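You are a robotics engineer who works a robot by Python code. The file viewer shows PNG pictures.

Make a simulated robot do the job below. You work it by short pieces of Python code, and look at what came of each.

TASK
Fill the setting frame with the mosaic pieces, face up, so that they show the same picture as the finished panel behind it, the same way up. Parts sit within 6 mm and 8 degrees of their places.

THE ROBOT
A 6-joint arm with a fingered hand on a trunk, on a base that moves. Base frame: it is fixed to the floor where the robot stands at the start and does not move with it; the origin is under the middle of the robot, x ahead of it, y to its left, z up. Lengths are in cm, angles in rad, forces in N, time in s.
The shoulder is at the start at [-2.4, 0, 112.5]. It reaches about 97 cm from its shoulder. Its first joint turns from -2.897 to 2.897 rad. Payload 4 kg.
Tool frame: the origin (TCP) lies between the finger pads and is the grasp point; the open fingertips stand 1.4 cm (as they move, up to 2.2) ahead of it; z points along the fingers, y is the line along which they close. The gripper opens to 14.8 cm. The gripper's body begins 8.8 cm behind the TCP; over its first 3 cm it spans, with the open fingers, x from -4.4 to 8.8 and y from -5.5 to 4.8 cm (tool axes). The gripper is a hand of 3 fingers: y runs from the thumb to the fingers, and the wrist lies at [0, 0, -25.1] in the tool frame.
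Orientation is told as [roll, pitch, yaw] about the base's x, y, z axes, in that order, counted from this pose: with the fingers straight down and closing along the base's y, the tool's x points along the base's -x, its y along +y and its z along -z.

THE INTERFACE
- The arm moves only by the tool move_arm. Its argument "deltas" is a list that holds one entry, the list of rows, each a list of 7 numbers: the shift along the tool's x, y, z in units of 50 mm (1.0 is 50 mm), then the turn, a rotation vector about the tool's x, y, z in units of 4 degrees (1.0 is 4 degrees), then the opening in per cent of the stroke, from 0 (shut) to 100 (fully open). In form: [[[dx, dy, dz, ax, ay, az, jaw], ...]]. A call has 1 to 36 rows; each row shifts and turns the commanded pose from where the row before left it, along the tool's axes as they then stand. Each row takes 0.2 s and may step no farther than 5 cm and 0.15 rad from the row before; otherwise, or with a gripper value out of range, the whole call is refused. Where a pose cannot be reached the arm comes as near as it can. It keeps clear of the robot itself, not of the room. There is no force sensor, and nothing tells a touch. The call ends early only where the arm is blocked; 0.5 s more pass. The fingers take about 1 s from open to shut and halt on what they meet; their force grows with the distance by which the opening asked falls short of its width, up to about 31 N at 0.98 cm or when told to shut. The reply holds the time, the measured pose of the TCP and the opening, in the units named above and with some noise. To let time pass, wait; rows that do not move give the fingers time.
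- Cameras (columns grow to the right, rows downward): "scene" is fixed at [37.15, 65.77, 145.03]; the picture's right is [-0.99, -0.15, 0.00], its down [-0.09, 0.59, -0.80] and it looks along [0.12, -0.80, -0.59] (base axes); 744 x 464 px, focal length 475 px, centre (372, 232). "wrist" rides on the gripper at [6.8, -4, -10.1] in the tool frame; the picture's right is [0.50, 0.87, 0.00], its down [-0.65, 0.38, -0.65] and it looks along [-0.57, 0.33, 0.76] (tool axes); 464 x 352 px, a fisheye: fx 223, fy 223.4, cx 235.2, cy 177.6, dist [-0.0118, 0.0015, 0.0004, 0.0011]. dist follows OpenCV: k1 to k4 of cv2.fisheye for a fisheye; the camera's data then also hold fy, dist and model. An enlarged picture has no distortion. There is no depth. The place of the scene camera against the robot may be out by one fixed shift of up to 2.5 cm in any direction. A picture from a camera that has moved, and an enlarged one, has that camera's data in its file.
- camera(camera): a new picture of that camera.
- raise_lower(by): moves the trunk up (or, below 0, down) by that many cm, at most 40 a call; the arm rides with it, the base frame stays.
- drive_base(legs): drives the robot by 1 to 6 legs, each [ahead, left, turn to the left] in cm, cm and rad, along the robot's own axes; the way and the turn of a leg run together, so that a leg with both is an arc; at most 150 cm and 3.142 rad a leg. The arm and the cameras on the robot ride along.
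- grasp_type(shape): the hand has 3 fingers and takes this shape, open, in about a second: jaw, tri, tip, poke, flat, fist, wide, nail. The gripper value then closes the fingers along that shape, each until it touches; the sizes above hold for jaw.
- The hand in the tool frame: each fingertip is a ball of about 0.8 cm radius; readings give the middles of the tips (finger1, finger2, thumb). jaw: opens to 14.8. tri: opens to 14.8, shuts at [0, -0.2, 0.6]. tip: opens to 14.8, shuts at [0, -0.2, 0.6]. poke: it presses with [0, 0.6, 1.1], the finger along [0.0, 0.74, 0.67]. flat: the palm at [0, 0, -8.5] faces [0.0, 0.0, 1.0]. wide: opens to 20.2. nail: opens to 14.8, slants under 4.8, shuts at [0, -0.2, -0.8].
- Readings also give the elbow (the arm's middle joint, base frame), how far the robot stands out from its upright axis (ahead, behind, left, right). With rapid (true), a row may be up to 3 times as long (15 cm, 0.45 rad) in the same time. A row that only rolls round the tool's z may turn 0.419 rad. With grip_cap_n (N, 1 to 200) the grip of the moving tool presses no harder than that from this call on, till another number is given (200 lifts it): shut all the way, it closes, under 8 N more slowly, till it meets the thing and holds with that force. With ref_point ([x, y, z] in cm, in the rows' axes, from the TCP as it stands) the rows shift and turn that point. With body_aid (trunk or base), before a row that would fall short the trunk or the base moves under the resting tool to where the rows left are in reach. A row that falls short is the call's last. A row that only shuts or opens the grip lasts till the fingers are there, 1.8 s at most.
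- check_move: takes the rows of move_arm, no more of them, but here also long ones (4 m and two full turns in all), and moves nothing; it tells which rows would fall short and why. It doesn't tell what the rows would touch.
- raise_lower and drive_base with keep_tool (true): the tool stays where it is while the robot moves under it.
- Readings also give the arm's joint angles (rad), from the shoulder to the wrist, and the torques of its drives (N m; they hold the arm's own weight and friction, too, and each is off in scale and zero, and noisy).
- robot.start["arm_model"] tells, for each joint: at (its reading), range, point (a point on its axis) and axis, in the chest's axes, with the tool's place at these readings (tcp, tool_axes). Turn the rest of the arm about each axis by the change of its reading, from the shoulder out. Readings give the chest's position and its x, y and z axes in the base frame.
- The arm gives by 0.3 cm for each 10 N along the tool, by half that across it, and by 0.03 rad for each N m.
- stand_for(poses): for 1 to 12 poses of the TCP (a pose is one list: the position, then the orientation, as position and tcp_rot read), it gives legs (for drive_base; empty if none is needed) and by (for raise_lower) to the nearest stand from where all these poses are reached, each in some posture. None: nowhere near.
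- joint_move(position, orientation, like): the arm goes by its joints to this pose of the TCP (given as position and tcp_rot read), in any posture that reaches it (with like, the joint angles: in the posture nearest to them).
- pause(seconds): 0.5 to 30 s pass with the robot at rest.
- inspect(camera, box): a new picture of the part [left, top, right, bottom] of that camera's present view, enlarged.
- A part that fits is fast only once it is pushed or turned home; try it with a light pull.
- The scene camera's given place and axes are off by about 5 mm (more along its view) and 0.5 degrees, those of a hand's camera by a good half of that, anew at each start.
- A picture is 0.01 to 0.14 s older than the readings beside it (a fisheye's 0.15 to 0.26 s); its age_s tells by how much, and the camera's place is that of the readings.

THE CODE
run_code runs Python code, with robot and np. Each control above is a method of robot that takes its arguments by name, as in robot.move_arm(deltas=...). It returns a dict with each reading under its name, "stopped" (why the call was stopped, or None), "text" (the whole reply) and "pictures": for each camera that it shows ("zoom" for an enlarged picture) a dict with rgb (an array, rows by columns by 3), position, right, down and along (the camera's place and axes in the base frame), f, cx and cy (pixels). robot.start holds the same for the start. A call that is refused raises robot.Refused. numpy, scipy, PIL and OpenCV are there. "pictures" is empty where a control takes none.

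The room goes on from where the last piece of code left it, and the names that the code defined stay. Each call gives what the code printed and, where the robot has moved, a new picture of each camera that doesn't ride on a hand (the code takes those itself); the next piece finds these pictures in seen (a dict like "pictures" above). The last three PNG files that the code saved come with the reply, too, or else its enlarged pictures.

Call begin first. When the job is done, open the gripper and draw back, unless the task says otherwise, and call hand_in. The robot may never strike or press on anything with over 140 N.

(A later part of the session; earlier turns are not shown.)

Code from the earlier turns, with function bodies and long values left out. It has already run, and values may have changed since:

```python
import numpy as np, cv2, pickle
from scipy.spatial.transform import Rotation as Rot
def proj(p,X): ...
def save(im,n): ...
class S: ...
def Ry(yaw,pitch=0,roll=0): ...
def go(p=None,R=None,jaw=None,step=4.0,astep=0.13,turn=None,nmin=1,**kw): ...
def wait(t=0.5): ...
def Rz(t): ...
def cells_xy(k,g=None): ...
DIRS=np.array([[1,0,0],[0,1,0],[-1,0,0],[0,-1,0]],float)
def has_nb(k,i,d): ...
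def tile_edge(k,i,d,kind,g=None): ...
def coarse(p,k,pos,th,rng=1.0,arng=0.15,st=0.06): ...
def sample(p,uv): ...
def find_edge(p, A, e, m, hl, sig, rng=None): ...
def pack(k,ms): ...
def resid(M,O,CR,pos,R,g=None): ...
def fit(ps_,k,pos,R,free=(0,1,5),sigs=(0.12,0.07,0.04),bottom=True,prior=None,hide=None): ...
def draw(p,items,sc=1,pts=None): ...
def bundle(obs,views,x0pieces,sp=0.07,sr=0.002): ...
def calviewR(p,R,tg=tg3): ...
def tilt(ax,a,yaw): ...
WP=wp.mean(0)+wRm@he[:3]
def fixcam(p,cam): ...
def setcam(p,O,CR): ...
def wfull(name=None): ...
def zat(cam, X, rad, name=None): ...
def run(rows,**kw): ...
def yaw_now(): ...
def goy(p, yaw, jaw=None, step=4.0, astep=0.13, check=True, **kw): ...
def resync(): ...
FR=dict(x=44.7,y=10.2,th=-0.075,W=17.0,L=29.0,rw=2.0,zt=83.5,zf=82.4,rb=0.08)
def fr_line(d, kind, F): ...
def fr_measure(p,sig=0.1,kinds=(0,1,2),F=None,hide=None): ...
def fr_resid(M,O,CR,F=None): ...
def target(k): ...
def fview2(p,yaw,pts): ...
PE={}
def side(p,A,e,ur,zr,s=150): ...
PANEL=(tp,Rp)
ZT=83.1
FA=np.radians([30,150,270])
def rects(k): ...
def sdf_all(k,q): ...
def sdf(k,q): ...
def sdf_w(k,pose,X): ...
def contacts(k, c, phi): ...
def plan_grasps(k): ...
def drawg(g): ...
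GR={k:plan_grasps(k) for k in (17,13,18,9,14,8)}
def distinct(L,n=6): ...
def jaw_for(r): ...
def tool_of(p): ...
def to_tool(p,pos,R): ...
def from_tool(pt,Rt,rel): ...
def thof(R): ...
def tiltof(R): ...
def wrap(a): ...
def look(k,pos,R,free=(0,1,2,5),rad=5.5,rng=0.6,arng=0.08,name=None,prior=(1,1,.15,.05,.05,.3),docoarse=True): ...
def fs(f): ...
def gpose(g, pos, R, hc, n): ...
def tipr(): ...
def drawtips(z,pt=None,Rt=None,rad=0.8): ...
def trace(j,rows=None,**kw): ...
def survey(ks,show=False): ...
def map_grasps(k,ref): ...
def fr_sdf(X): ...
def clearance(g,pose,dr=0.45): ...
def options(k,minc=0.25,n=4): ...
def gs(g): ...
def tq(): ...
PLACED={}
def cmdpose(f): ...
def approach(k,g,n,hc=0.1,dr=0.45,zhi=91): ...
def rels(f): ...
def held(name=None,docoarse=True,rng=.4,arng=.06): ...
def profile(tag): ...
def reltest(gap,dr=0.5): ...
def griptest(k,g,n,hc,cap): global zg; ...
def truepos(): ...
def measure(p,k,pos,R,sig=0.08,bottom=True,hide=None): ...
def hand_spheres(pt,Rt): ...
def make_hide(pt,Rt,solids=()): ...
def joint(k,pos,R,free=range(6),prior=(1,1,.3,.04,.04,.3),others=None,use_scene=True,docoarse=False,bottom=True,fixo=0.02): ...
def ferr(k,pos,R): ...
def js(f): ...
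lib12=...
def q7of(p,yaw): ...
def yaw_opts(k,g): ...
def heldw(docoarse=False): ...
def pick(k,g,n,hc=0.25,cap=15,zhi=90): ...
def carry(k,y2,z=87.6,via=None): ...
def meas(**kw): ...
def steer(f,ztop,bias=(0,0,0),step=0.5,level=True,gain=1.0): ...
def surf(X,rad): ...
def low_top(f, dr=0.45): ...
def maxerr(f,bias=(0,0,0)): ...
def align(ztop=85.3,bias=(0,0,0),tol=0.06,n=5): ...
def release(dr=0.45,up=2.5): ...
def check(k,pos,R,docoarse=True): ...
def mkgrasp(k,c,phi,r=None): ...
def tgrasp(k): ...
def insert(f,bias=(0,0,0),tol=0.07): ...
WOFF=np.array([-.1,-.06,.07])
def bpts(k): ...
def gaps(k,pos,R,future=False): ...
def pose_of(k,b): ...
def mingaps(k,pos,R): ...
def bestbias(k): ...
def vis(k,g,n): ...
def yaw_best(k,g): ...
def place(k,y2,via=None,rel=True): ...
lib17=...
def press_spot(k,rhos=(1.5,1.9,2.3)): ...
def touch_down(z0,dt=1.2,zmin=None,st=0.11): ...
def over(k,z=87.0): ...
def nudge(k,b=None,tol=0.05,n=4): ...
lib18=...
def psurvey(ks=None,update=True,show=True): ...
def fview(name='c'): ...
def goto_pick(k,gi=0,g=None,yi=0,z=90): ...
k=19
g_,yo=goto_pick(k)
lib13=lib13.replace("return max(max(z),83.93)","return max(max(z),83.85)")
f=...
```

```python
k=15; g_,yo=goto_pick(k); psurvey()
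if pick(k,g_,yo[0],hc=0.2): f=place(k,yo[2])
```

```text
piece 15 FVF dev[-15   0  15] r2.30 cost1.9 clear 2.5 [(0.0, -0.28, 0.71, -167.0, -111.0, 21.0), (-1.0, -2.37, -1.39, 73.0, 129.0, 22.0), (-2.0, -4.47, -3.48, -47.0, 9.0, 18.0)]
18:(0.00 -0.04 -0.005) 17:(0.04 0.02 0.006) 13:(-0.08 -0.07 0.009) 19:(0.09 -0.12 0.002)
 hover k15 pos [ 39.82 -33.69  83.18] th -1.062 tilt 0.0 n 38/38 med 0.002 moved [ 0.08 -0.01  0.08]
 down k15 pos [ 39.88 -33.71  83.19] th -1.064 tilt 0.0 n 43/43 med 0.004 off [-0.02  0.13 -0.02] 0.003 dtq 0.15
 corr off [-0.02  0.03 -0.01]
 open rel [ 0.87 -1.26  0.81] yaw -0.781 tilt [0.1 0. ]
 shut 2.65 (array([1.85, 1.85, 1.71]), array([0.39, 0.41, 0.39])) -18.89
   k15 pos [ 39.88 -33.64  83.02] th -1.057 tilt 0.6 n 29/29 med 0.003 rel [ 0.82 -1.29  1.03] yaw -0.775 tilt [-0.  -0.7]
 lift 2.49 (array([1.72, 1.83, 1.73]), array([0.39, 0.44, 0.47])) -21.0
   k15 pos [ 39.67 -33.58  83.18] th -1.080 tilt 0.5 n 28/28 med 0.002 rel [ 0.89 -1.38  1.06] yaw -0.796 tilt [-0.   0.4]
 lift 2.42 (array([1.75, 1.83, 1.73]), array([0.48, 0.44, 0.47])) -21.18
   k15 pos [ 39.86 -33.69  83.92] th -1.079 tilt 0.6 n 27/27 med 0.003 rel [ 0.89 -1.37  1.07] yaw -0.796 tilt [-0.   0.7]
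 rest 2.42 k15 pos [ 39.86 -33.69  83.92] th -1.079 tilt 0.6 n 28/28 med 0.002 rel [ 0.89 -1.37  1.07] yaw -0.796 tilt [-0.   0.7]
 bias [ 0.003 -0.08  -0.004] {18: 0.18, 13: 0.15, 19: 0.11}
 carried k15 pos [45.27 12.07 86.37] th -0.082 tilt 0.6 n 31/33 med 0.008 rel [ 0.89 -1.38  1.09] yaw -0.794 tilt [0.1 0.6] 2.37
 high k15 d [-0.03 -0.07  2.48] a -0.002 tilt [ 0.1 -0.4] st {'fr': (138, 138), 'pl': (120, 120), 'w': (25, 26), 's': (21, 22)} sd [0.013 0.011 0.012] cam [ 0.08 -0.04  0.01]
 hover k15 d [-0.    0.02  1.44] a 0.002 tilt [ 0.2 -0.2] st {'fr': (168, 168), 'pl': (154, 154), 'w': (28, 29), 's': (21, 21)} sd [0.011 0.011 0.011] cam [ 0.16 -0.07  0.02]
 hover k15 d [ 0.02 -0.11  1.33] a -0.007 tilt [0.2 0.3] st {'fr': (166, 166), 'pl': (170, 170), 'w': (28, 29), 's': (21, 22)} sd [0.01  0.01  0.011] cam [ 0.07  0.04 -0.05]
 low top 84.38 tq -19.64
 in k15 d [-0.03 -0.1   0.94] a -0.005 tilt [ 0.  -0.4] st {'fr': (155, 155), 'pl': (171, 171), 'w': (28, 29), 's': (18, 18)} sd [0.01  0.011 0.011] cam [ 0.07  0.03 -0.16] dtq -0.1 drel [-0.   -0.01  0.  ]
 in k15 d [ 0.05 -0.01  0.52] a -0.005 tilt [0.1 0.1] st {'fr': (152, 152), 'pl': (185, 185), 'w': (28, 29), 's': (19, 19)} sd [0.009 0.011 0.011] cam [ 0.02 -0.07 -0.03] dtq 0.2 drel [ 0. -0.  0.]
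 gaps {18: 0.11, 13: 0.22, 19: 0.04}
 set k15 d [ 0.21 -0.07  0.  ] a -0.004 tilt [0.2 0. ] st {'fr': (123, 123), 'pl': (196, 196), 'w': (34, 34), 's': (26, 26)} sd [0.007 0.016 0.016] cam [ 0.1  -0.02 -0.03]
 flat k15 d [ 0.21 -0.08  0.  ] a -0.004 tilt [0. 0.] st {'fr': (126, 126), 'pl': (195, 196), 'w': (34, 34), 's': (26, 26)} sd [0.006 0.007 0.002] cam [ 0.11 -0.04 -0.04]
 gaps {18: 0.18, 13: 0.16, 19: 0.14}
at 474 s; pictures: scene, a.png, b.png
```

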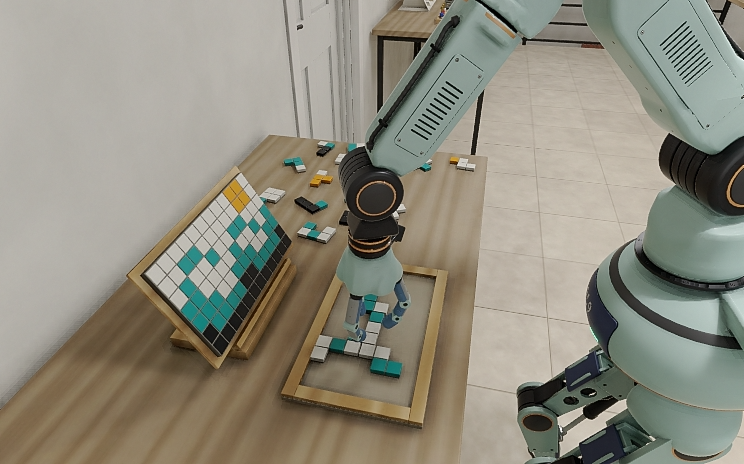

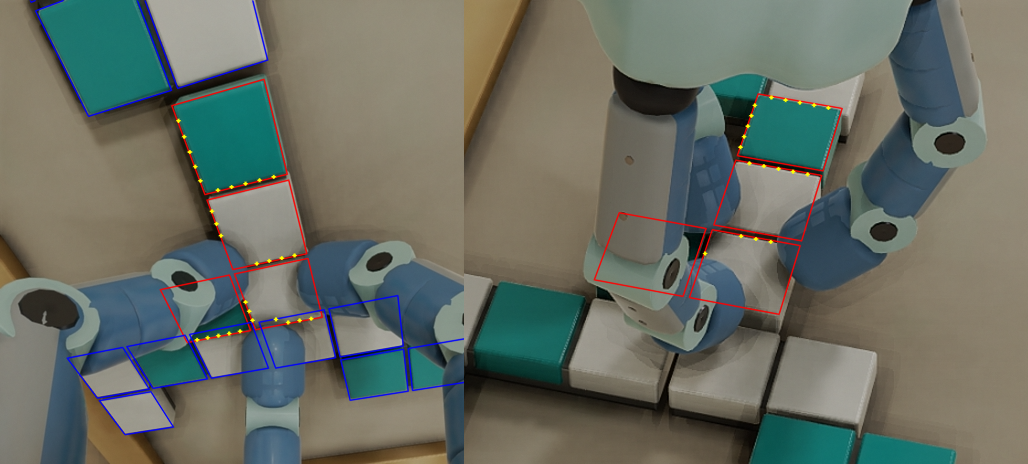

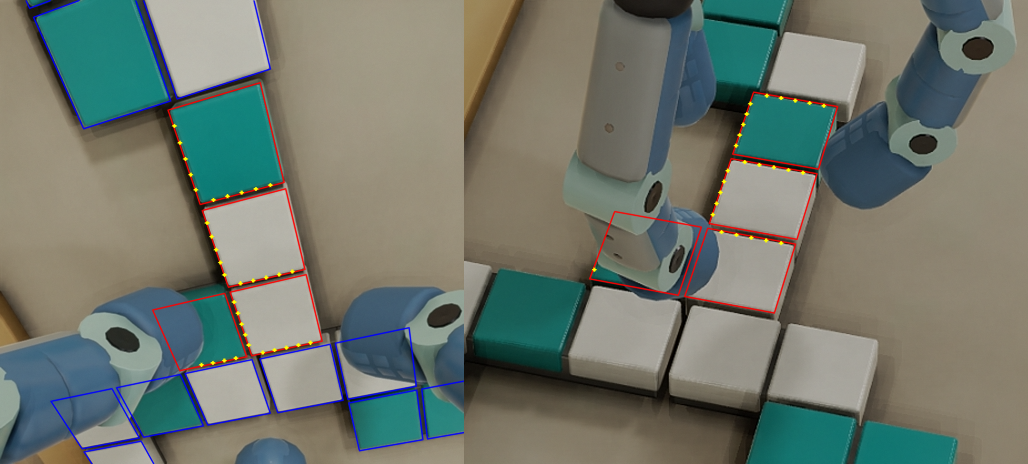

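```python
lib19 = r'''
def free_at(X,k):
    q=(X[:2]-[FR['x'],FR['y']])@Rz(FR['th'])[:2,:2]
    c=min(FR['W']/2-abs(q[0]),FR['L']/2-abs(q[1]))+0.08
    for j,v in PLACED.items():
        if j!=k: c=min(c,float(sdf_w(j,v,X)))
    return c
def push_cands(k,b):
    pos,R=PLACED[k]; p1,R1=pose_of(k,b); cx=cells_xy(k); rho2=(cx**2).sum(1).mean()*.8+.7
    e=np.r_[(R.T@(p1-pos))[:2],wrap(thof(R1)-thof(R))]; Wt=np.array([1,1,rho2*1.6]); out=[]
    for i in range(len(cx)):
        for d in range(4):
            if has_nb(k,i,d): continue
            n=DIRS[d][:2]; t=DIRS[(d+1)%4][:2]
            for u in (-1.2,-.8,-.5,-.2,0,.2,.5,.8,1.2):
                c=cx[i]+n*1.12+t*u
                if abs(u)>1 and sdf(k,c+t*np.sign(u)*.5)>.01: continue
                P=[c+n*s for s in (1.1,1.45)]
                if min(sdf(k,q) for q in P)<1.05: continue
                if min(free_at(pos+R@np.r_[q,0],k) for q in P)<1.08: continue
                a=np.array([-c[1],c[0]]); f=np.linalg.solve(np.eye(2)+np.outer(a,a)/rho2,-n); v=np.r_[f,a@f/rho2]
                s=(v*Wt)@e/((v*Wt)@v)
                if s>0.03: r=e-s*v; out.append((np.sqrt((r*r)@Wt),c,n,s))
    return np.sqrt((e*e)@Wt),sorted(out,key=lambda o:o[0])
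def push(k,c,n,s,rr=4.6,til=0.26,zlow=83.0):
    pos,R=PLACED[k]; R=Rz(thof(R)); nw=R@np.r_[n,0]; cw=pos+R@np.r_[c,0]; y0=yaw_now(); opts=[]
    for fi,wa in ((0,150),(1,30),(2,270)):
        for m in (-2,-1,0,1):
            yw=np.arctan2(nw[1],nw[0])-np.radians(wa)+2*np.pi*m
            if abs(q7of(cw,yw))<2.45: opts.append((abs(yw-y0)*.3+(fi!=1)*1.0+(abs(np.degrees(wrap(yw+np.radians(209)))-95)<40)*.8,fi,yw))
    _,fi,yw=min(opts); Rt=Rot.from_rotvec(np.cross([0,0,1],nw)*til).as_matrix()@Ry(yw)
    tip=np.array([rr*np.cos(FA[fi]),rr*np.sin(FA[fi]),0.6]); mid=np.r_[(cw+nw*(0.66+0.22))[:2],zlow+1.0]
    p=mid-Rt@tip-WOFF
    if S.cp[2]<87.5: go(np.r_[S.cp[:2],87.8],step=1)
    goy(np.r_[p[:2],88.5],yw,jaw=jaw_for(rr),step=3); go(R=Rt); go(np.r_[p[:2],p[2]+1.5],step=1); wait(.5); S.k=k
    f=joint(k,pos,R,free=(0,1,5),bottom=False); cw=f['pos']+f['R']@np.r_[c,0]; c0=cw.copy()
    mid=np.r_[(cw+nw*(0.66+0.22))[:2],zlow+1.0]; t0=tq()
    go(S.cp+mid-(f['pt']+f['Rt']@tip),step=.4); wait(.5)
    for i in range(8):
        f=joint(k,f['pos'],f['R'],free=(0,1,5),bottom=False); cw=f['pos']+f['R']@np.r_[c,0]; done=-(cw-c0)@nw
        m=f['pt']+f['Rt']@tip; gap=(m-cw)@nw-0.66
        print('  push done %.2f of %.2f gap %.2f z %.2f dtq %.1f'%(done,s,gap,m[2]-1,tq()-t0),np.round(ferr(k,f['pos'],f['R'])[0][:2],2),f['st'].get('w'),f['st'].get('s'))
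        if done>s-0.045 or gap<-0.3: break
        go(S.cp-nw*np.clip(max(gap,0)+(s-done)*.8,0.06,0.25)); wait(.5)
    save(f['im'],'a')
    go(S.cp+nw*0.15+[0,0,.1]); go(S.cp+[0,0,2.2],step=.6); wait(.5)
    f=check(k,f['pos'],f['R'],docoarse=False); go(S.cp+[0,0,.8],Ry(yw)); print(' gaps',mingaps(k,f['pos'],f['R'])); return f
def fix(k,b=None,n=2,tol=0.075):
    b=bestbias(k) if b is None else np.array(b)
    for i in range(n):
        e,L=push_cands(k,b); print(' error %.2f'%e,[(round(o[0],2),np.round(o[1],1),o[2],round(o[3],2)) for o in L[:1]])
        if e<tol or not L or L[0][0]>e-0.03: break
        push(k,*L[0][1:])
'''
open('lib19.py','w').write(lib19); exec(lib19)
fix(15,n=1)
```

```text
bias [-0.    -0.074 -0.001] {18: 0.17, 13: 0.17, 19: 0.13}
 error 0.21 [(np.float64(0.05), array([ 0.5, -0.4]), array([1., 0.]), np.float64(0.2))]
  push done 0.00 of 0.20 gap 0.15 z 83.01 dtq 0.2 [ 0.21 -0.08] (43, 43) (34, 34)
  push done 0.15 of 0.20 gap 0.11 z 83.01 dtq 0.2 [ 0.06 -0.11] (43, 43) (33, 34)
  push done 0.28 of 0.20 gap 0.12 z 83.02 dtq 0.3 [-0.06 -0.07] (43, 43) (32, 32)
 set k15 d [-0.06 -0.08 -0.01] a -0.022 tilt [ 0.1 -0.1] st {'fr': (101, 101), 'pl': (147, 147), 'w': (45, 45), 's': (40, 40)} sd [0.006 0.016 0.017] cam [-0.09  0.03  0.05]
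 flat k15 d [-0.06 -0.07  0.  ] a -0.022 tilt [0. 0.] st {'fr': (101, 101), 'pl': (147, 147), 'w': (45, 45), 's': (40, 40)} sd [0.004 0.006 0.002] cam [-0.09  0.04  0.05]
 gaps {18: 0.14, 13: 0.18, 19: 0.16}
at 486 s; pictures: scene, a.png, b.png
```

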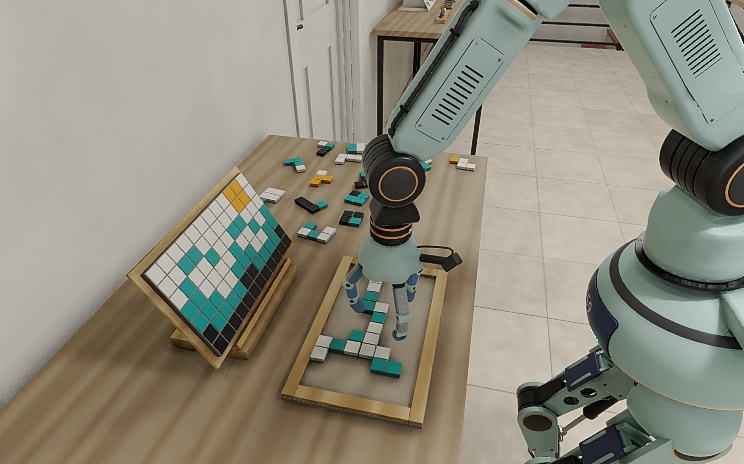

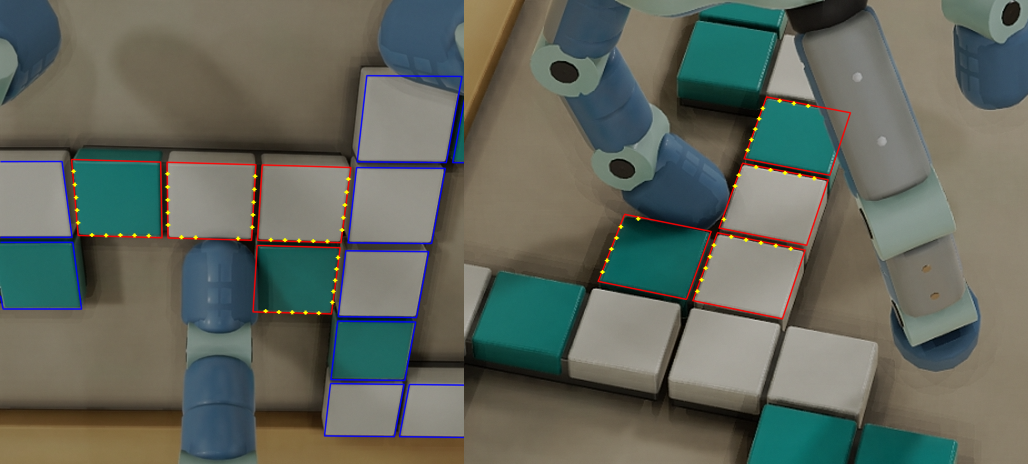

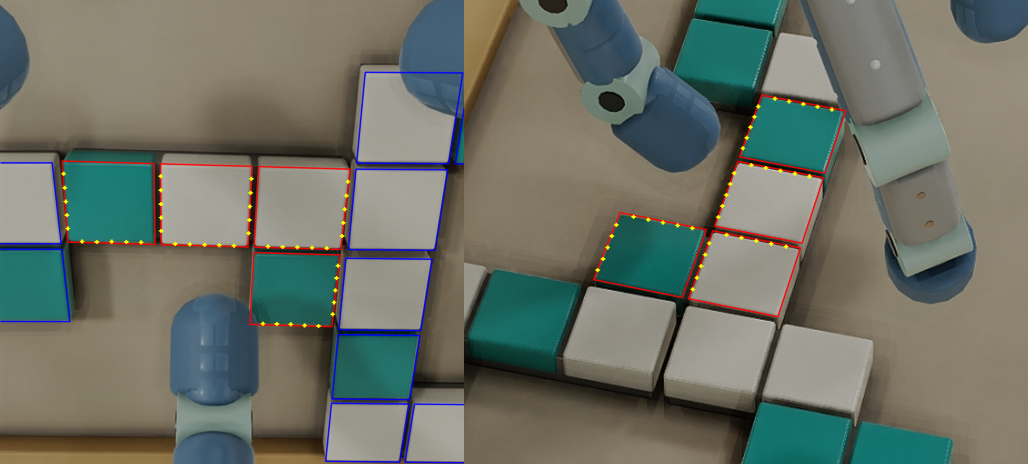

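```python
lib19=lib19.replace('0.66+0.22','0.77+0.2').replace('@nw-0.66','@nw-0.77'); exec(lib19)
k=14; g_,yo=goto_pick(k); psurvey()
if pick(k,g_,yo[0],hc=0.15): f=place(k,yo[2])
```

```text
piece 14 FCF dev[-15  -2  15] r3.59 cost3.1 clear 0.9 [(0.0, 0.14, 1.23, -143.0, -81.0, 36.0), (-1.0, -1.95, -0.87, 97.0, 159.0, 33.0), (-2.0, -4.05, -2.96, -23.0, 39.0, 28.0)]
18:(0.00 -0.04 -0.005) 17:(0.04 0.02 0.006) 13:(-0.08 -0.07 0.009) 19:(0.09 -0.11 -0.004) 15:(-0.07 -0.06 -0.020)
 hover k14 pos [ 46.81 -24.9   83.19] th -1.167 tilt 0.0 n 75/75 med 0.001 moved [0.04 0.02 0.1 ]
 down k14 pos [ 46.75 -24.89  83.04] th -1.166 tilt 0.0 n 75/75 med 0.002 off [-0.12 -0.12  0.09] -0.001 dtq 0.13
 corr off [ 0.05  0.01 -0.03]
 open rel [ 0.17 -0.68  0.78] yaw -1.310 tilt [-0.1 -0.1]
 shut 4.79 (array([3.04, 3.09, 2.61]), array([0.53, 0.49, 0.36])) -18.41
   k14 pos [ 46.6  -24.67  83.11] th -1.204 tilt 0.3 n 61/61 med 0.002 rel [ 0.23 -0.5   1.03] yaw -1.348 tilt [0.1 0.1]
 lift 4.83 (array([2.93, 3.14, 2.57]), array([0.5 , 0.49, 0.42])) -21.35
   k14 pos [ 46.68 -24.68  83.1 ] th -1.217 tilt 0.4 n 60/60 med 0.002 rel [ 0.22 -0.51  1.05] yaw -1.361 tilt [0.3 0.1]
 lift 4.84 (array([2.93, 3.14, 2.57]), array([0.5 , 0.49, 0.42])) -21.76
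   k14 pos [ 46.68 -24.65  83.94] th -1.220 tilt 0.5 n 60/60 med 0.002 rel [ 0.22 -0.52  1.05] yaw -1.363 tilt [ 0.4 -0. ]
 rest 4.84 k14 pos [ 46.68 -24.65  83.93] th -1.220 tilt 0.5 n 60/60 med 0.002 rel [ 0.21 -0.52  1.05] yaw -1.363 tilt [ 0.4 -0. ]
 bias [-0.024 -0.057  0.008] {13: 0.15, 15: 0.11}
 carried k14 pos [48.41  9.35 86.38] th -0.146 tilt 0.4 n 54/55 med 0.002 rel [ 0.23 -0.53  1.06] yaw -1.375 tilt [ 0.5 -0.2] 4.81
 high k14 d [-0.05  0.13  2.51] a -0.064 tilt [0.6 0. ] st {'fr': (144, 144), 'pl': (228, 228), 'w': (54, 55), 's': (25, 25)} sd [0.005 0.009 0.011] cam [0.03 0.12 0.  ]
 hover k14 d [ 0.01 -0.16  1.36] a 0.008 tilt [-0.1  0.2] st {'fr': (178, 178), 'pl': (251, 251), 'w': (58, 58), 's': (17, 17)} sd [0.006 0.009 0.011] cam [ 0.13  0.01 -0.01]
 hover k14 d [-0.02 -0.05  1.44] a 0.008 tilt [-0.   0.2] st {'fr': (174, 174), 'pl': (251, 251), 'w': (57, 57), 's': (17, 17)} sd [0.006 0.01  0.011] cam [ 0.1   0.05 -0.06]
 low top 84.47 tq -20.31
 in k14 d [-0.01 -0.06  0.93] a 0.008 tilt [-0.1  0.1] st {'fr': (164, 164), 'pl': (251, 251), 'w': (57, 57), 's': (14, 14)} sd [0.006 0.01  0.011] cam [ 0.1  -0.03 -0.06] dtq -0.2 drel [ 0. -0. -0.]
 in k14 d [-0.03 -0.05  0.62] a 0.007 tilt [-0.  -0.3] st {'fr': (160, 160), 'pl': (249, 249), 'w': (55, 55), 's': (14, 14)} sd [0.006 0.01  0.01 ] cam [0.19 0.03 0.06] dtq -0.4 drel [-0. -0. -0.]
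 gaps {13: 0.16, 15: 0.1}
 set k14 d [ 0.25 -0.04  0.01] a 0.037 tilt [0.1 0. ] st {'fr': (152, 152), 'pl': (260, 261), 'w': (65, 65), 's': (28, 28)} sd [0.005 0.014 0.013] cam [0.13 0.07 0.06]
 flat k14 d [ 0.25 -0.05  0.  ] a 0.037 tilt [0. 0.] st {'fr': (156, 156), 'pl': (260, 260), 'w': (65, 65), 's': (28, 28)} sd [0.004 0.008 0.001] cam [0.13 0.04 0.05]
  moved 13 [ 0.01 -0.05  0.  ]
 gaps {13: 0.14, 15: 0.12}
at 517 s; pictures: scene, a.png, b.png
```

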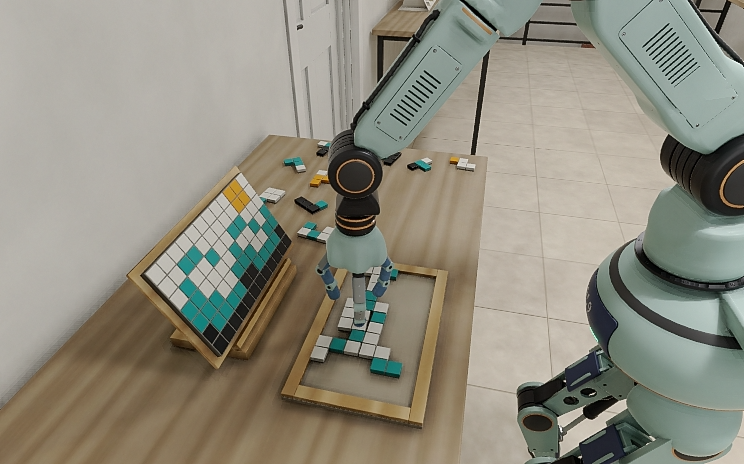

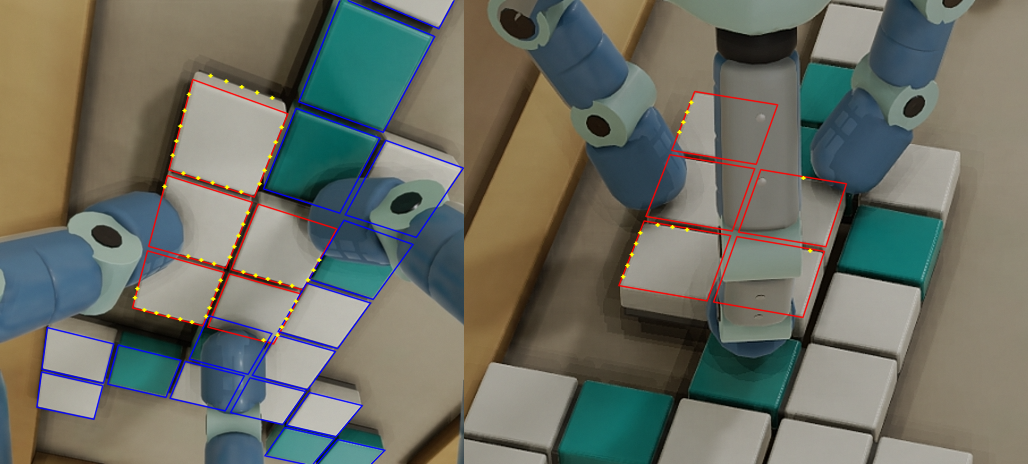

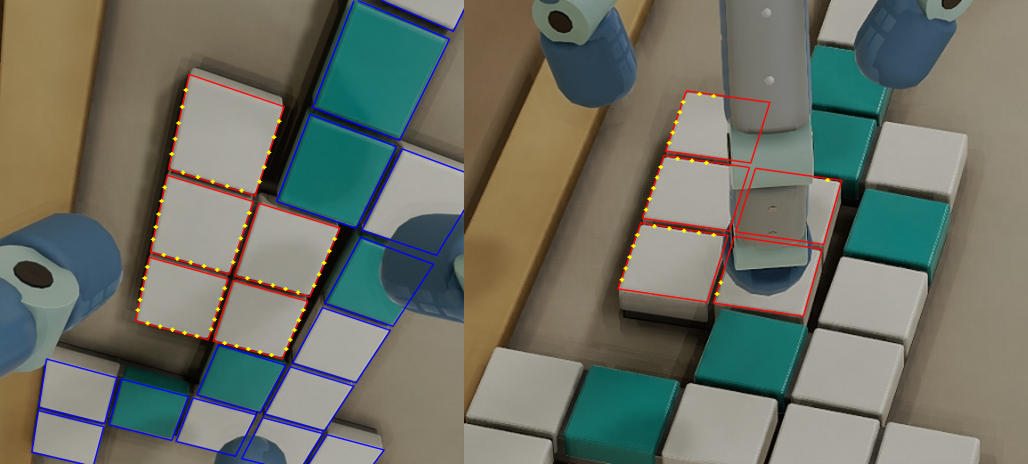

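```python
lib19=lib19.replace("FR['L']/2-abs(q[1]))+0.08","FR['L']/2-abs(q[1]))+0.42").replace("zlow=83.0):","zlow=None):").replace("y0=yaw_now(); opts=[]","y0=yaw_now(); opts=[]\n    if zlow is None: zlow=83.0 if free_at(cw+nw*2.0,k)>1.3 else 83.22"); exec(lib19)
fix(14,n=2)
```

```text
bias [-0.022 -0.077  0.013] {13: 0.17, 15: 0.11}
 error 0.28 [(np.float64(0.05), array([ 2.1, -0.5]), array([1., 0.]), np.float64(0.28))]
  push done 0.00 of 0.28 gap 0.27 z 83.27 dtq 0.4 [ 0.25 -0.05] (59, 59) (41, 41)
  push done 0.00 of 0.28 gap -0.04 z 83.18 dtq 0.7 [ 0.25 -0.05] (58, 58) (42, 43)
  push done 0.16 of 0.28 gap -0.14 z 83.25 dtq 0.8 [ 0.1  -0.06] (58, 58) (43, 43)
  push done 0.29 of 0.28 gap -0.09 z 83.25 dtq 0.6 [-0.03 -0.05] (57, 57) (43, 43)
 set k14 d [-0.03 -0.05  0.01] a 0.010 tilt [-0.3 -0.1] st {'fr': (110, 110), 'pl': (201, 201), 'w': (58, 58), 's': (47, 47)} sd [0.006 0.016 0.017] cam [-0.14  0.05 -0.05]
 flat k14 d [-0.03 -0.05  0.  ] a 0.009 tilt [0. 0.] st {'fr': (109, 109), 'pl': (202, 202), 'w': (58, 58), 's': (47, 47)} sd [0.004 0.005 0.001] cam [-0.14  0.05 -0.05]
  moved 17 [-0.04  0.    0.  ]
 gaps {13: 0.2, 15: 0.07}
 error 0.03 []
at 530 s; pictures: scene, a.png, b.png
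```

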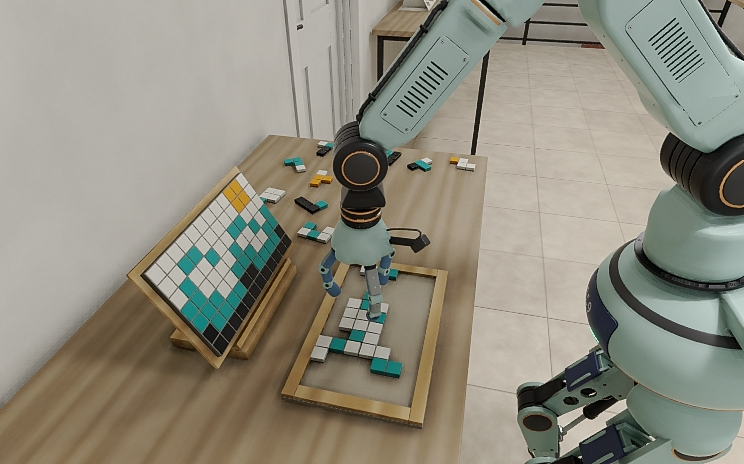

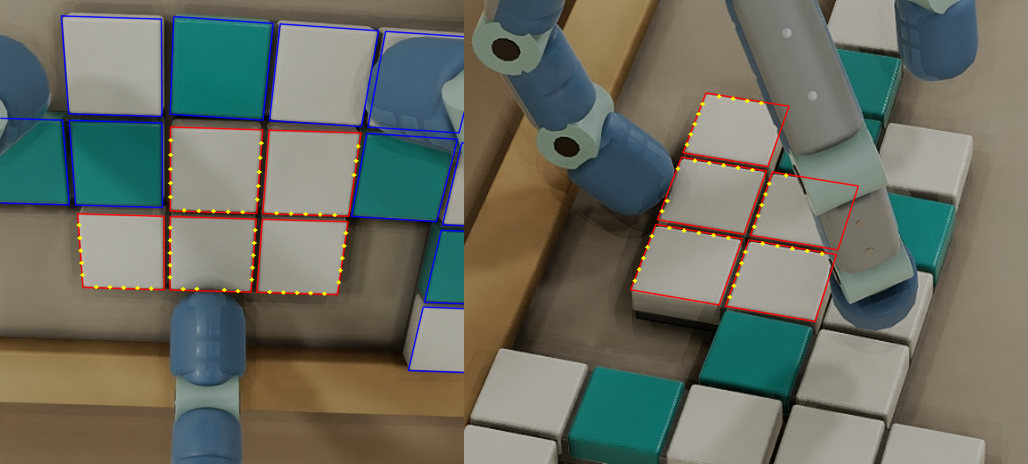

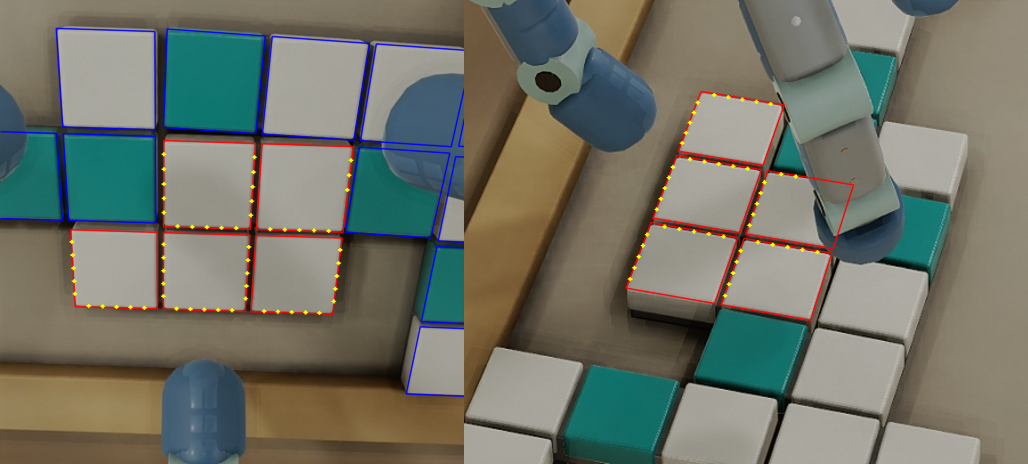

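```python
k=20; g_,yo=goto_pick(k); psurvey()
if pick(k,g_,yo[0],hc=0.15): f=place(k,yo[2])
```

```text
piece 20 FCF dev[-15  -5  15] r3.59 cost3.4 clear 4.1 [(-3.0, -4.1, 0.71, -26.0, -111.0, 27.0), (-2.0, -2.01, -3.48, 94.0, 9.0, 24.0), (-1.0, 0.09, -1.39, -146.0, 129.0, 22.0)]
18:(0.00 -0.04 -0.005) 17:(0.04 -0.00 0.006) 13:(-0.07 -0.10 0.010) 19:(0.09 -0.11 -0.003) 15:(-0.07 -0.06 -0.023) 14:(-0.03 -0.04 0.010)
 hover k20 pos [ 29.97 -51.33  83.04] th 1.399 tilt 0.0 n 55/55 med 0.002 moved [-0.16 -0.   -0.05]
 down k20 pos [ 29.92 -51.28  83.17] th 1.399 tilt 0.0 n 51/51 med 0.001 off [-0.05  0.01 -0.09] -0.0 dtq -0.83
 corr off [ 0.05  0.03 -0.08]
 open rel [ 0.78 -0.41  0.84] yaw -0.786 tilt [-0.4 -0. ]
 shut 4.76 (array([2.79, 2.88, 2.82]), array([0.42, 0.53, 0.35])) -19.38
   k20 pos [ 30.01 -51.35  83.1 ] th 1.430 tilt 0.4 n 41/42 med 0.001 rel [ 0.8  -0.53  1.11] yaw -0.753 tilt [-0.2  0.1]
 lift 4.69 (array([2.85, 2.93, 2.82]), array([0.32, 0.5 , 0.47])) -21.55
   k20 pos [ 30.07 -51.29  83.1 ] th 1.442 tilt 0.3 n 41/41 med 0.002 rel [ 0.83 -0.55  1.14] yaw -0.742 tilt [-0.1 -0. ]
 lift 4.61 (array([2.85, 2.81, 2.82]), array([0.32, 0.48, 0.47])) -22.85
   k20 pos [ 30.16 -51.1   83.7 ] th 1.443 tilt 0.9 n 39/41 med 0.003 rel [ 0.84 -0.6   1.13] yaw -0.741 tilt [0.5 0.3]
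 rest 4.61 k20 pos [ 30.18 -51.1   83.73] th 1.441 tilt 1.3 n 33/35 med 0.003 rel [ 0.86 -0.6   1.1 ] yaw -0.742 tilt [0.7 0.7]
 bias [-0.018 -0.025  0.002] {'rail': 0.15, 13: 0.18, 17: 0.28, 14: 0.13}
 carried k20 pos [50.22  3.99 86.31] th -0.035 tilt 0.4 n 41/42 med 0.003 rel [ 0.84 -0.64  1.19] yaw -0.742 tilt [0.2 0.1] 4.63
 high k20 d [0.16 0.1  2.43] a 0.047 tilt [ 0.  -0.1] st {'fr': (125, 125), 'pl': (244, 244), 'w': (41, 43), 's': (30, 30)} sd [0.006 0.009 0.009] cam [ 0.12  0.01 -0.02]
 hover k20 d [ 0.04 -0.05  1.35] a 0.001 tilt [-0.1  0. ] st {'fr': (183, 183), 'pl': (251, 251), 'w': (42, 43), 's': (35, 35)} sd [0.006 0.01  0.01 ] cam [ 0.1 -0.  -0. ]
 low top 84.29 tq -20.76
 in k20 d [-0.07 -0.09  0.94] a 0.002 tilt [ 0.2 -0.2] st {'fr': (184, 184), 'pl': (277, 277), 'w': (42, 43), 's': (32, 32)} sd [0.006 0.01  0.01 ] cam [ 0.05 -0.03 -0.11] dtq -0.3 drel [ 0.   -0.01 -0.01]
 in k20 d [-0.04  0.06  0.48] a 0.003 tilt [ 0.2 -0.2] st {'fr': (177, 177), 'pl': (271, 271), 'w': (42, 43), 's': (28, 28)} sd [0.006 0.01  0.01 ] cam [ 0.2  -0.01 -0.05] dtq -0.6 drel [ 0. -0.  0.]
 in k20 d [-0.01 -0.05  0.37] a 0.002 tilt [0.1 0.3] st {'fr': (170, 170), 'pl': (273, 273), 'w': (42, 43), 's': (29, 29)} sd [0.006 0.01  0.01 ] cam [ 0.06 -0.   -0.07] dtq 0.0 drel [-0.    0.    0.01]
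 gaps {'rail': 0.13, 13: 0.2, 17: 0.26, 14: 0.14}
 set k20 d [-0.02 -0.09  0.01] a 0.008 tilt [-0.1 -0.1] st {'fr': (120, 120), 'pl': (309, 309), 'w': (50, 50), 's': (34, 34)} sd [0.006 0.014 0.013] cam [ 0.03  0.01 -0.12]
 flat k20 d [-0.01 -0.08  0.  ] a 0.008 tilt [0. 0.] st {'fr': (120, 120), 'pl': (308, 308), 'w': (45, 45), 's': (34, 34)} sd [0.005 0.006 0.002] cam [ 0.03  0.01 -0.12]
 gaps {'rail': 0.13, 13: 0.21, 17: 0.25, 14: 0.14}
at 572 s; pictures: scene, a.png, b.png
```

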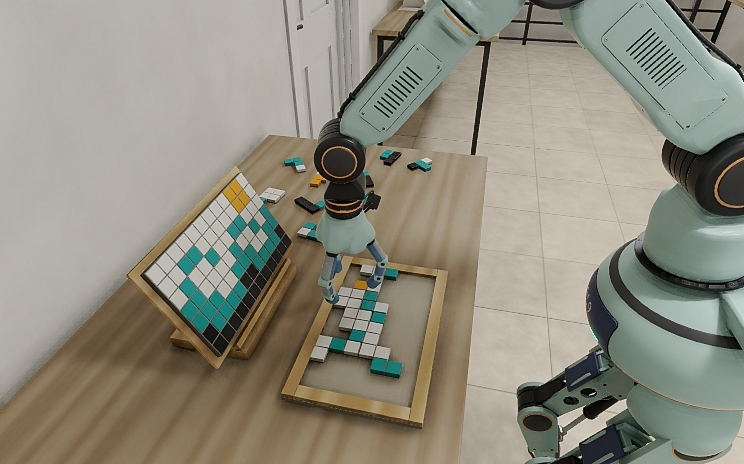

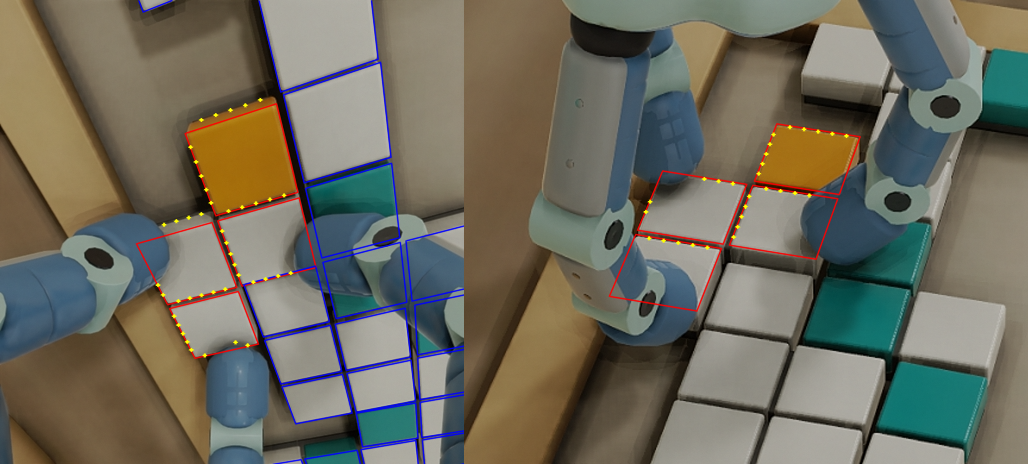

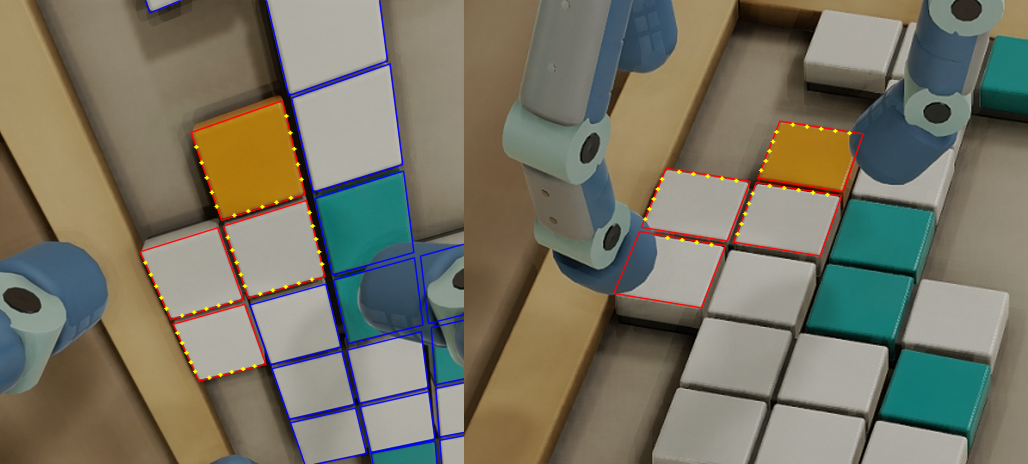

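```python
lib20 = r'''
def panel_clear(p,Rt,r=4.1):
    old=S.tips; S.tips=np.array([[r*np.cos(a),r*np.sin(a),.6] for a in FA]); C=hand_spheres(p,Rt); S.tips=old
    C=np.vstack([C,np.r_[p+Rt@(WP*[1.1,1.1,1]+[0,0,-1]),3.2],np.r_[p+Rt@np.array([0,0,-25.]),6.5]])
    q=(C[:,:3]-PANEL[0])@PANEL[1]; e=np.abs(q-[14.4,8.4,1.0])-[16.4,10.4,1.5]
    d1=np.linalg.norm(np.maximum(e,0),axis=1)-C[:,3]
    q=(C[:,:3]-[71,8.2,84])@Rz(-0.08); e=np.abs(q)-[8,11.2,2.5]
    d2=np.linalg.norm(np.maximum(e,0),axis=1)-C[:,3]
    return round(float(min(d1.min(),d2.min())),1)
'''
open('lib20.py','w').write(lib20); exec(lib20)
print(PANEL[1].round(2))
k=8
for g_ in options(k,n=5):
    print(gs(g_),round(clearance(g_,PE[k]),1))
    for y in yaw_best(k,g_):
        p,yw=gpose(g_,*PE[k],0.15,y[0]); print('   ',[float(a) for a in y],[panel_clear(p+[0,0,dz],Ry(yw)) for dz in (0,4,7)])
print(panel_clear(S.cp,S.cR))
```

```text
[[-0.08 -0.49  0.87]
 [-1.    0.04 -0.07]
 [ 0.   -0.87 -0.49]]
FFF dev[ -6 -36  24] r3.66 cost3.9 2.4
    [-3.0, -3.82, 1.07, -10.0, -90.0, 36.0] [1.0, 1.4, 2.0]
    [-1.0, 0.37, -1.02, -130.0, 150.0, 28.0] [1.0, 1.4, 2.0]
    [-2.0, -1.73, -3.12, 110.0, 30.0, 28.0] [1.0, 1.4, 2.0]
FFF dev[-24  36   6] r3.66 cost3.9 0.3
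    [-1.0, -0.89, -2.28, 158.0, 78.0, 36.0] [1.2, 2.3, 3.5]
FFF dev[-21 -51   9] r3.87 cost5.2 2.0
    [-1.0, 0.63, -0.76, -115.0, 165.0, 33.0] [0.9, 1.7, 2.6]
    [-2.0, -1.47, -2.86, 125.0, 45.0, 28.0] [0.9, 1.7, 2.6]
FFF dev[-9 51 21] r3.87 cost5.2 0.4
    [-1.0, -1.15, -2.54, 143.0, 63.0, 29.0] [1.0, 1.8, 2.8]
FVF dev[-60   0  60] r2.56 cost5.9 3.7
    [-2.0, -2.36, -3.75, 74.0, -6.0, 27.0] [0.1, 2.1, 2.1]
    [-3.0, -4.45, 0.44, -46.0, -126.0, 26.0] [2.2, 2.1, 2.1]
    [-1.0, -0.26, -1.65, -166.0, 114.0, 27.0] [2.2, 2.1, 2.1]
8.0
at 572 s; pictures: none, as the robot has not moved
```

```python
k=8; g_=options(k)[0]; yo=[y for y in yaw_best(k,g_) if y[0]==-1][0]
go(np.r_[S.cp[:2],90],step=2); goy((52,-16,90),yo[1],step=3); psurvey()
ok=pick(k,g_,yo[0],hc=0.1); zat('scene',S.cp+[2,0,5],12,'b')
```

```text
18:(0.00 -0.04 -0.005) 17:(0.04 -0.00 0.006) 13:(-0.08 -0.10 0.009) 19:(0.09 -0.11 -0.004) 15:(-0.07 -0.06 -0.022) 14:(-0.03 -0.02 0.008) 20:(-0.02 -0.08 0.007)
 hover k8 pos [ 61.42 -14.63  83.12] th 1.309 tilt 0.0 n 66/66 med 0.005 moved [0.03 0.1  0.03]
 down k8 pos [ 61.39 -14.59  83.11] th 1.308 tilt 0.0 n 66/66 med 0.002 off [0.09 0.01 0.03] -0.003 dtq -0.6
 corr off [-0.01 -0.01  0.03]
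 open rel [-0.71 -0.04  0.67] yaw 0.940 tilt [ 0.1 -0. ]
 shut 3.7 (array([1.58, 1.56, 2.09]), array([0.25, 0.13, 0.15])) -23.0
   k8 pos [ 61.38 -14.72  83.33] th 1.297 tilt 0.0 n 1/1 med 0.000 rel [-0.68 -0.08  0.68] yaw 0.928 tilt [ 0.2 -0. ]
 lift 3.51 (array([1.58, 1.5 , 2.09]), array([0.25, 0.12, 0.31])) -24.75
   k8 pos [ 61.57 -14.7   83.4 ] th 1.288 tilt 0.0 n 1/1 med 0.000 rel [-0.66 -0.1   0.68] yaw 0.920 tilt [ 0.2 -0. ]
 lift 0.0 (array([0.58, 0.68, 0.55]), array([0.65, 0.57, 0.64])) -24.56
lost
at 586 s; pictures: scene, a.png, b.png
```

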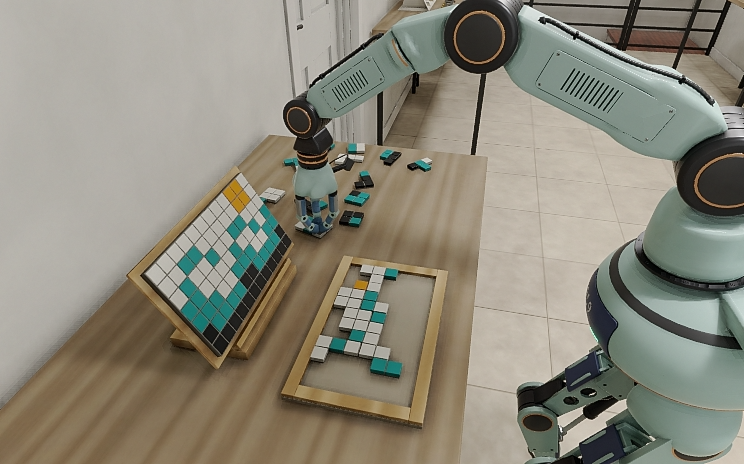

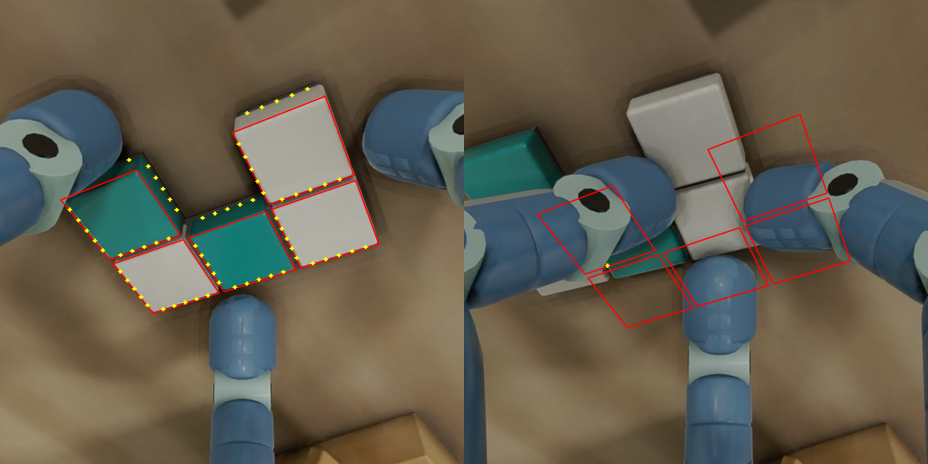

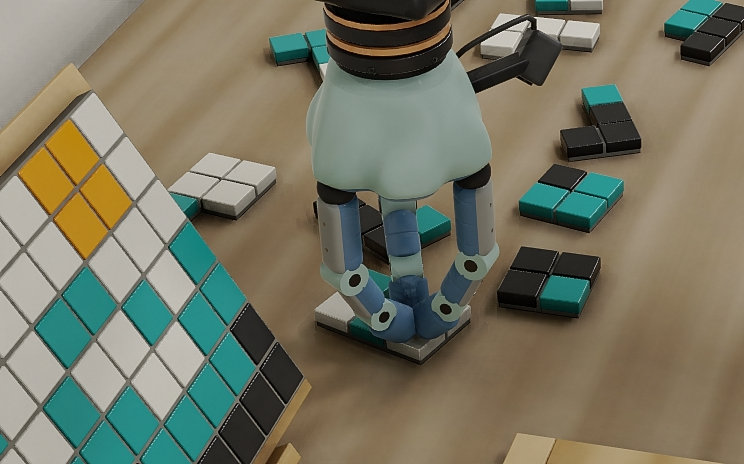

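```python
go(S.cp+[0,0,2.5],step=.8); go(jaw=45); go(S.cp+[-3,-2,3],step=1.5); wait(.5)
def refind(k,rng=3,arng=.5):
    f=look(k,*PE[k],rad=8,rng=rng,arng=arng,free=(0,1,5)); f=look(k,f['pos'],f['R'],docoarse=False,free=(0,1,5),name='a'); print(fs(f),np.round(f['pos']-PE[k][0],2)); PE[k]=(np.r_[f['pos'][:2],ZT],f['R'])
refind(8)
cx=cells_xy(13); cc=cx[[i for i in range(4) if sum(has_nb(13,i,d) for d in range(4))==2 and not any(has_nb(13,i,d) and has_nb(13,i,(d+2)%4) for d in range(2))][0]]
print(GR[13][0]['c']-cc,GR[13][0]['r'])
def lgrasps(k):
    cx=cells_xy(k); out=[]
    for i in range(len(cx)):
        ds=[d for d in range(4) if has_nb(k,i,d)]
        if len(ds)==2 and (ds[1]-ds[0])%2==1:
            v=(DIRS[ds[0]]+DIRS[ds[1]])[:2]
            if sdf(k,cx[i]+v*2.4)<0: continue
            v=v/np.linalg.norm(v); c=cx[i]+v*0.44; a=np.arctan2(v[1],v[0]); u=np.array([[np.cos(a+j*2*np.pi/3),np.sin(a+j*2*np.pi/3)] for j in range(3)])
            out.append(dict(k=k,c=c,phi=a%(2*np.pi/3),r=np.full(3,2.3),q=c+u*2.3,dev=np.array([0,15,-15]),typ='VFF',cost=2))
    return out
LG=lgrasps(8)
for g_ in LG:
    print(g_['c'],round(clearance(g_,PE[8]),1))
    for y in yaw_best(8,g_):
        p,yw=gpose(g_,*PE[8],0.15,y[0]); print('   ',[float(a) for a in y],[panel_clear(p+[0,0,dz],Ry(yw),2.8) for dz in (0,4,7)])
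save(np.hstack([drawg(g_) for g_ in LG]),'b')
```

```text
k8 pos [ 62.61 -16.62  83.09] th 1.178 tilt 0.0 n 54/54 med 0.004 [ 1.21 -1.9   0.  ]
[-0.3 -0.3] [2.29831312 2.29102597 2.29831312]
[ 0.64887302 -2.08887302] 3.6
    [-1.0, -1.18, -2.44, 141.0, 69.0, 27.0] [2.0, 2.1, 2.6]
[0.64887302 2.08887302] 3.4
    [-2.0, -1.7, -2.96, 111.0, 39.0, 26.0] [1.6, 2.1, 3.0]
    [-1.0, 0.39, -0.87, -129.0, 159.0, 20.0] [1.6, 2.1, 3.0]
at 590 s; pictures: scene, a.png, b.png
```

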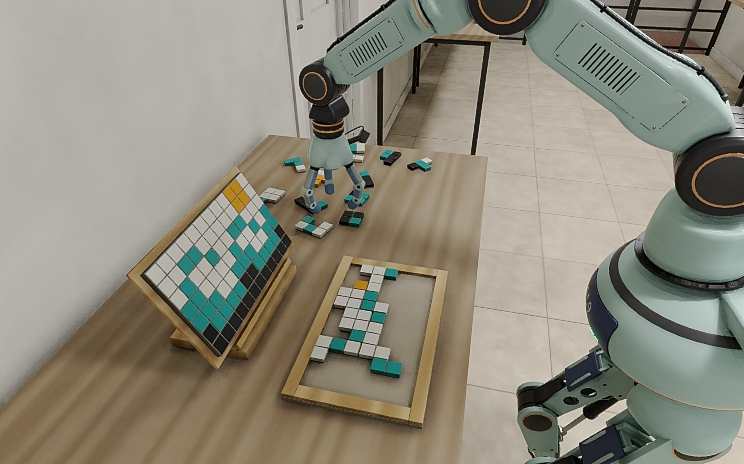

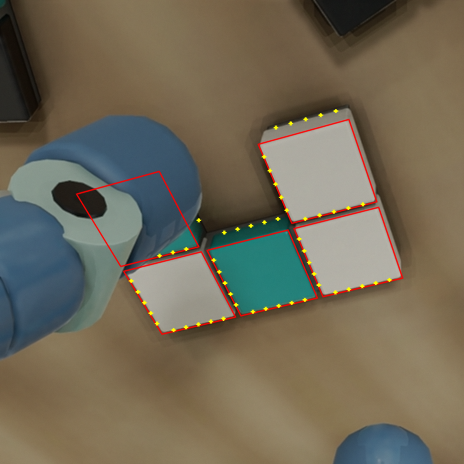

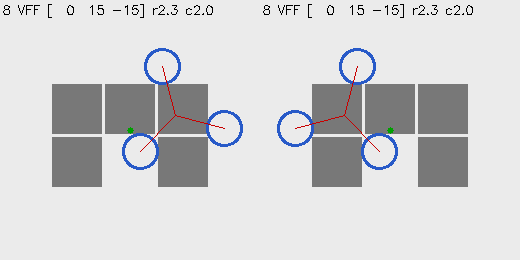

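```python
lib12=lib12.replace("def pick(k,g,n,hc=0.25,cap=15,zhi=90):\n    f=approach(k,g,n,hc=hc,zhi=zhi)","def pick(k,g,n,hc=0.25,cap=15,zhi=90,dr=0.45):\n    f=approach(k,g,n,hc=hc,zhi=zhi,dr=dr)"); exec(lib12)
k=8; g_=LG[1]; yo=yaw_best(8,g_)[0]
goy((55,-19,90),yo[1],step=3)
ok=pick(k,g_,yo[0],hc=0.1,dr=0.27,cap=18); zat('scene',S.cp,6,'b')
```

```text
hover k8 pos [ 62.69 -16.8   83.1 ] th 1.179 tilt 0.0 n 52/52 med 0.002 moved [ 0.08 -0.17  0.  ]
 down k8 pos [ 62.68 -16.81  83.03] th 1.177 tilt 0.0 n 48/48 med 0.003 off [-0.03 -0.08 -0.04] -0.001 dtq 0.04
 corr off [-0.04  0.01 -0.04]
 open rel [-1.16  1.8   0.74] yaw 2.881 tilt [0.  0.1]
 shut 2.55 (array([1.66, 1.82, 1.46]), array([0.42, 0.65, 0.29])) -21.2
   k8 pos [ 62.63 -16.71  83.19] th 1.181 tilt 0.4 n 36/37 med 0.003 rel [-1.2   1.84  0.91] yaw 2.884 tilt [-0.1 -0.4]
 lift 2.5 (array([1.66, 1.83, 1.62]), array([0.42, 0.49, 0.3 ])) -24.35
   k8 pos [ 62.65 -16.85  83.21] th 1.189 tilt 1.3 n 34/35 med 0.003 rel [-1.18  1.82  0.91] yaw 2.893 tilt [-0.5 -1.2]
 lift 2.48 (array([1.66, 1.83, 1.64]), array([0.42, 0.49, 0.36])) -25.23
   k8 pos [ 62.76 -16.81  83.76] th 1.190 tilt 1.9 n 36/37 med 0.002 rel [-1.17  1.78  0.9 ] yaw 2.893 tilt [-1.3 -1.3]
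 rest 2.48 k8 pos [ 62.76 -16.8   83.76] th 1.190 tilt 1.9 n 36/37 med 0.002 rel [-1.17  1.79  0.9 ] yaw 2.893 tilt [-1.3 -1.3]
at 608 s; pictures: scene, a.png, b.png
```

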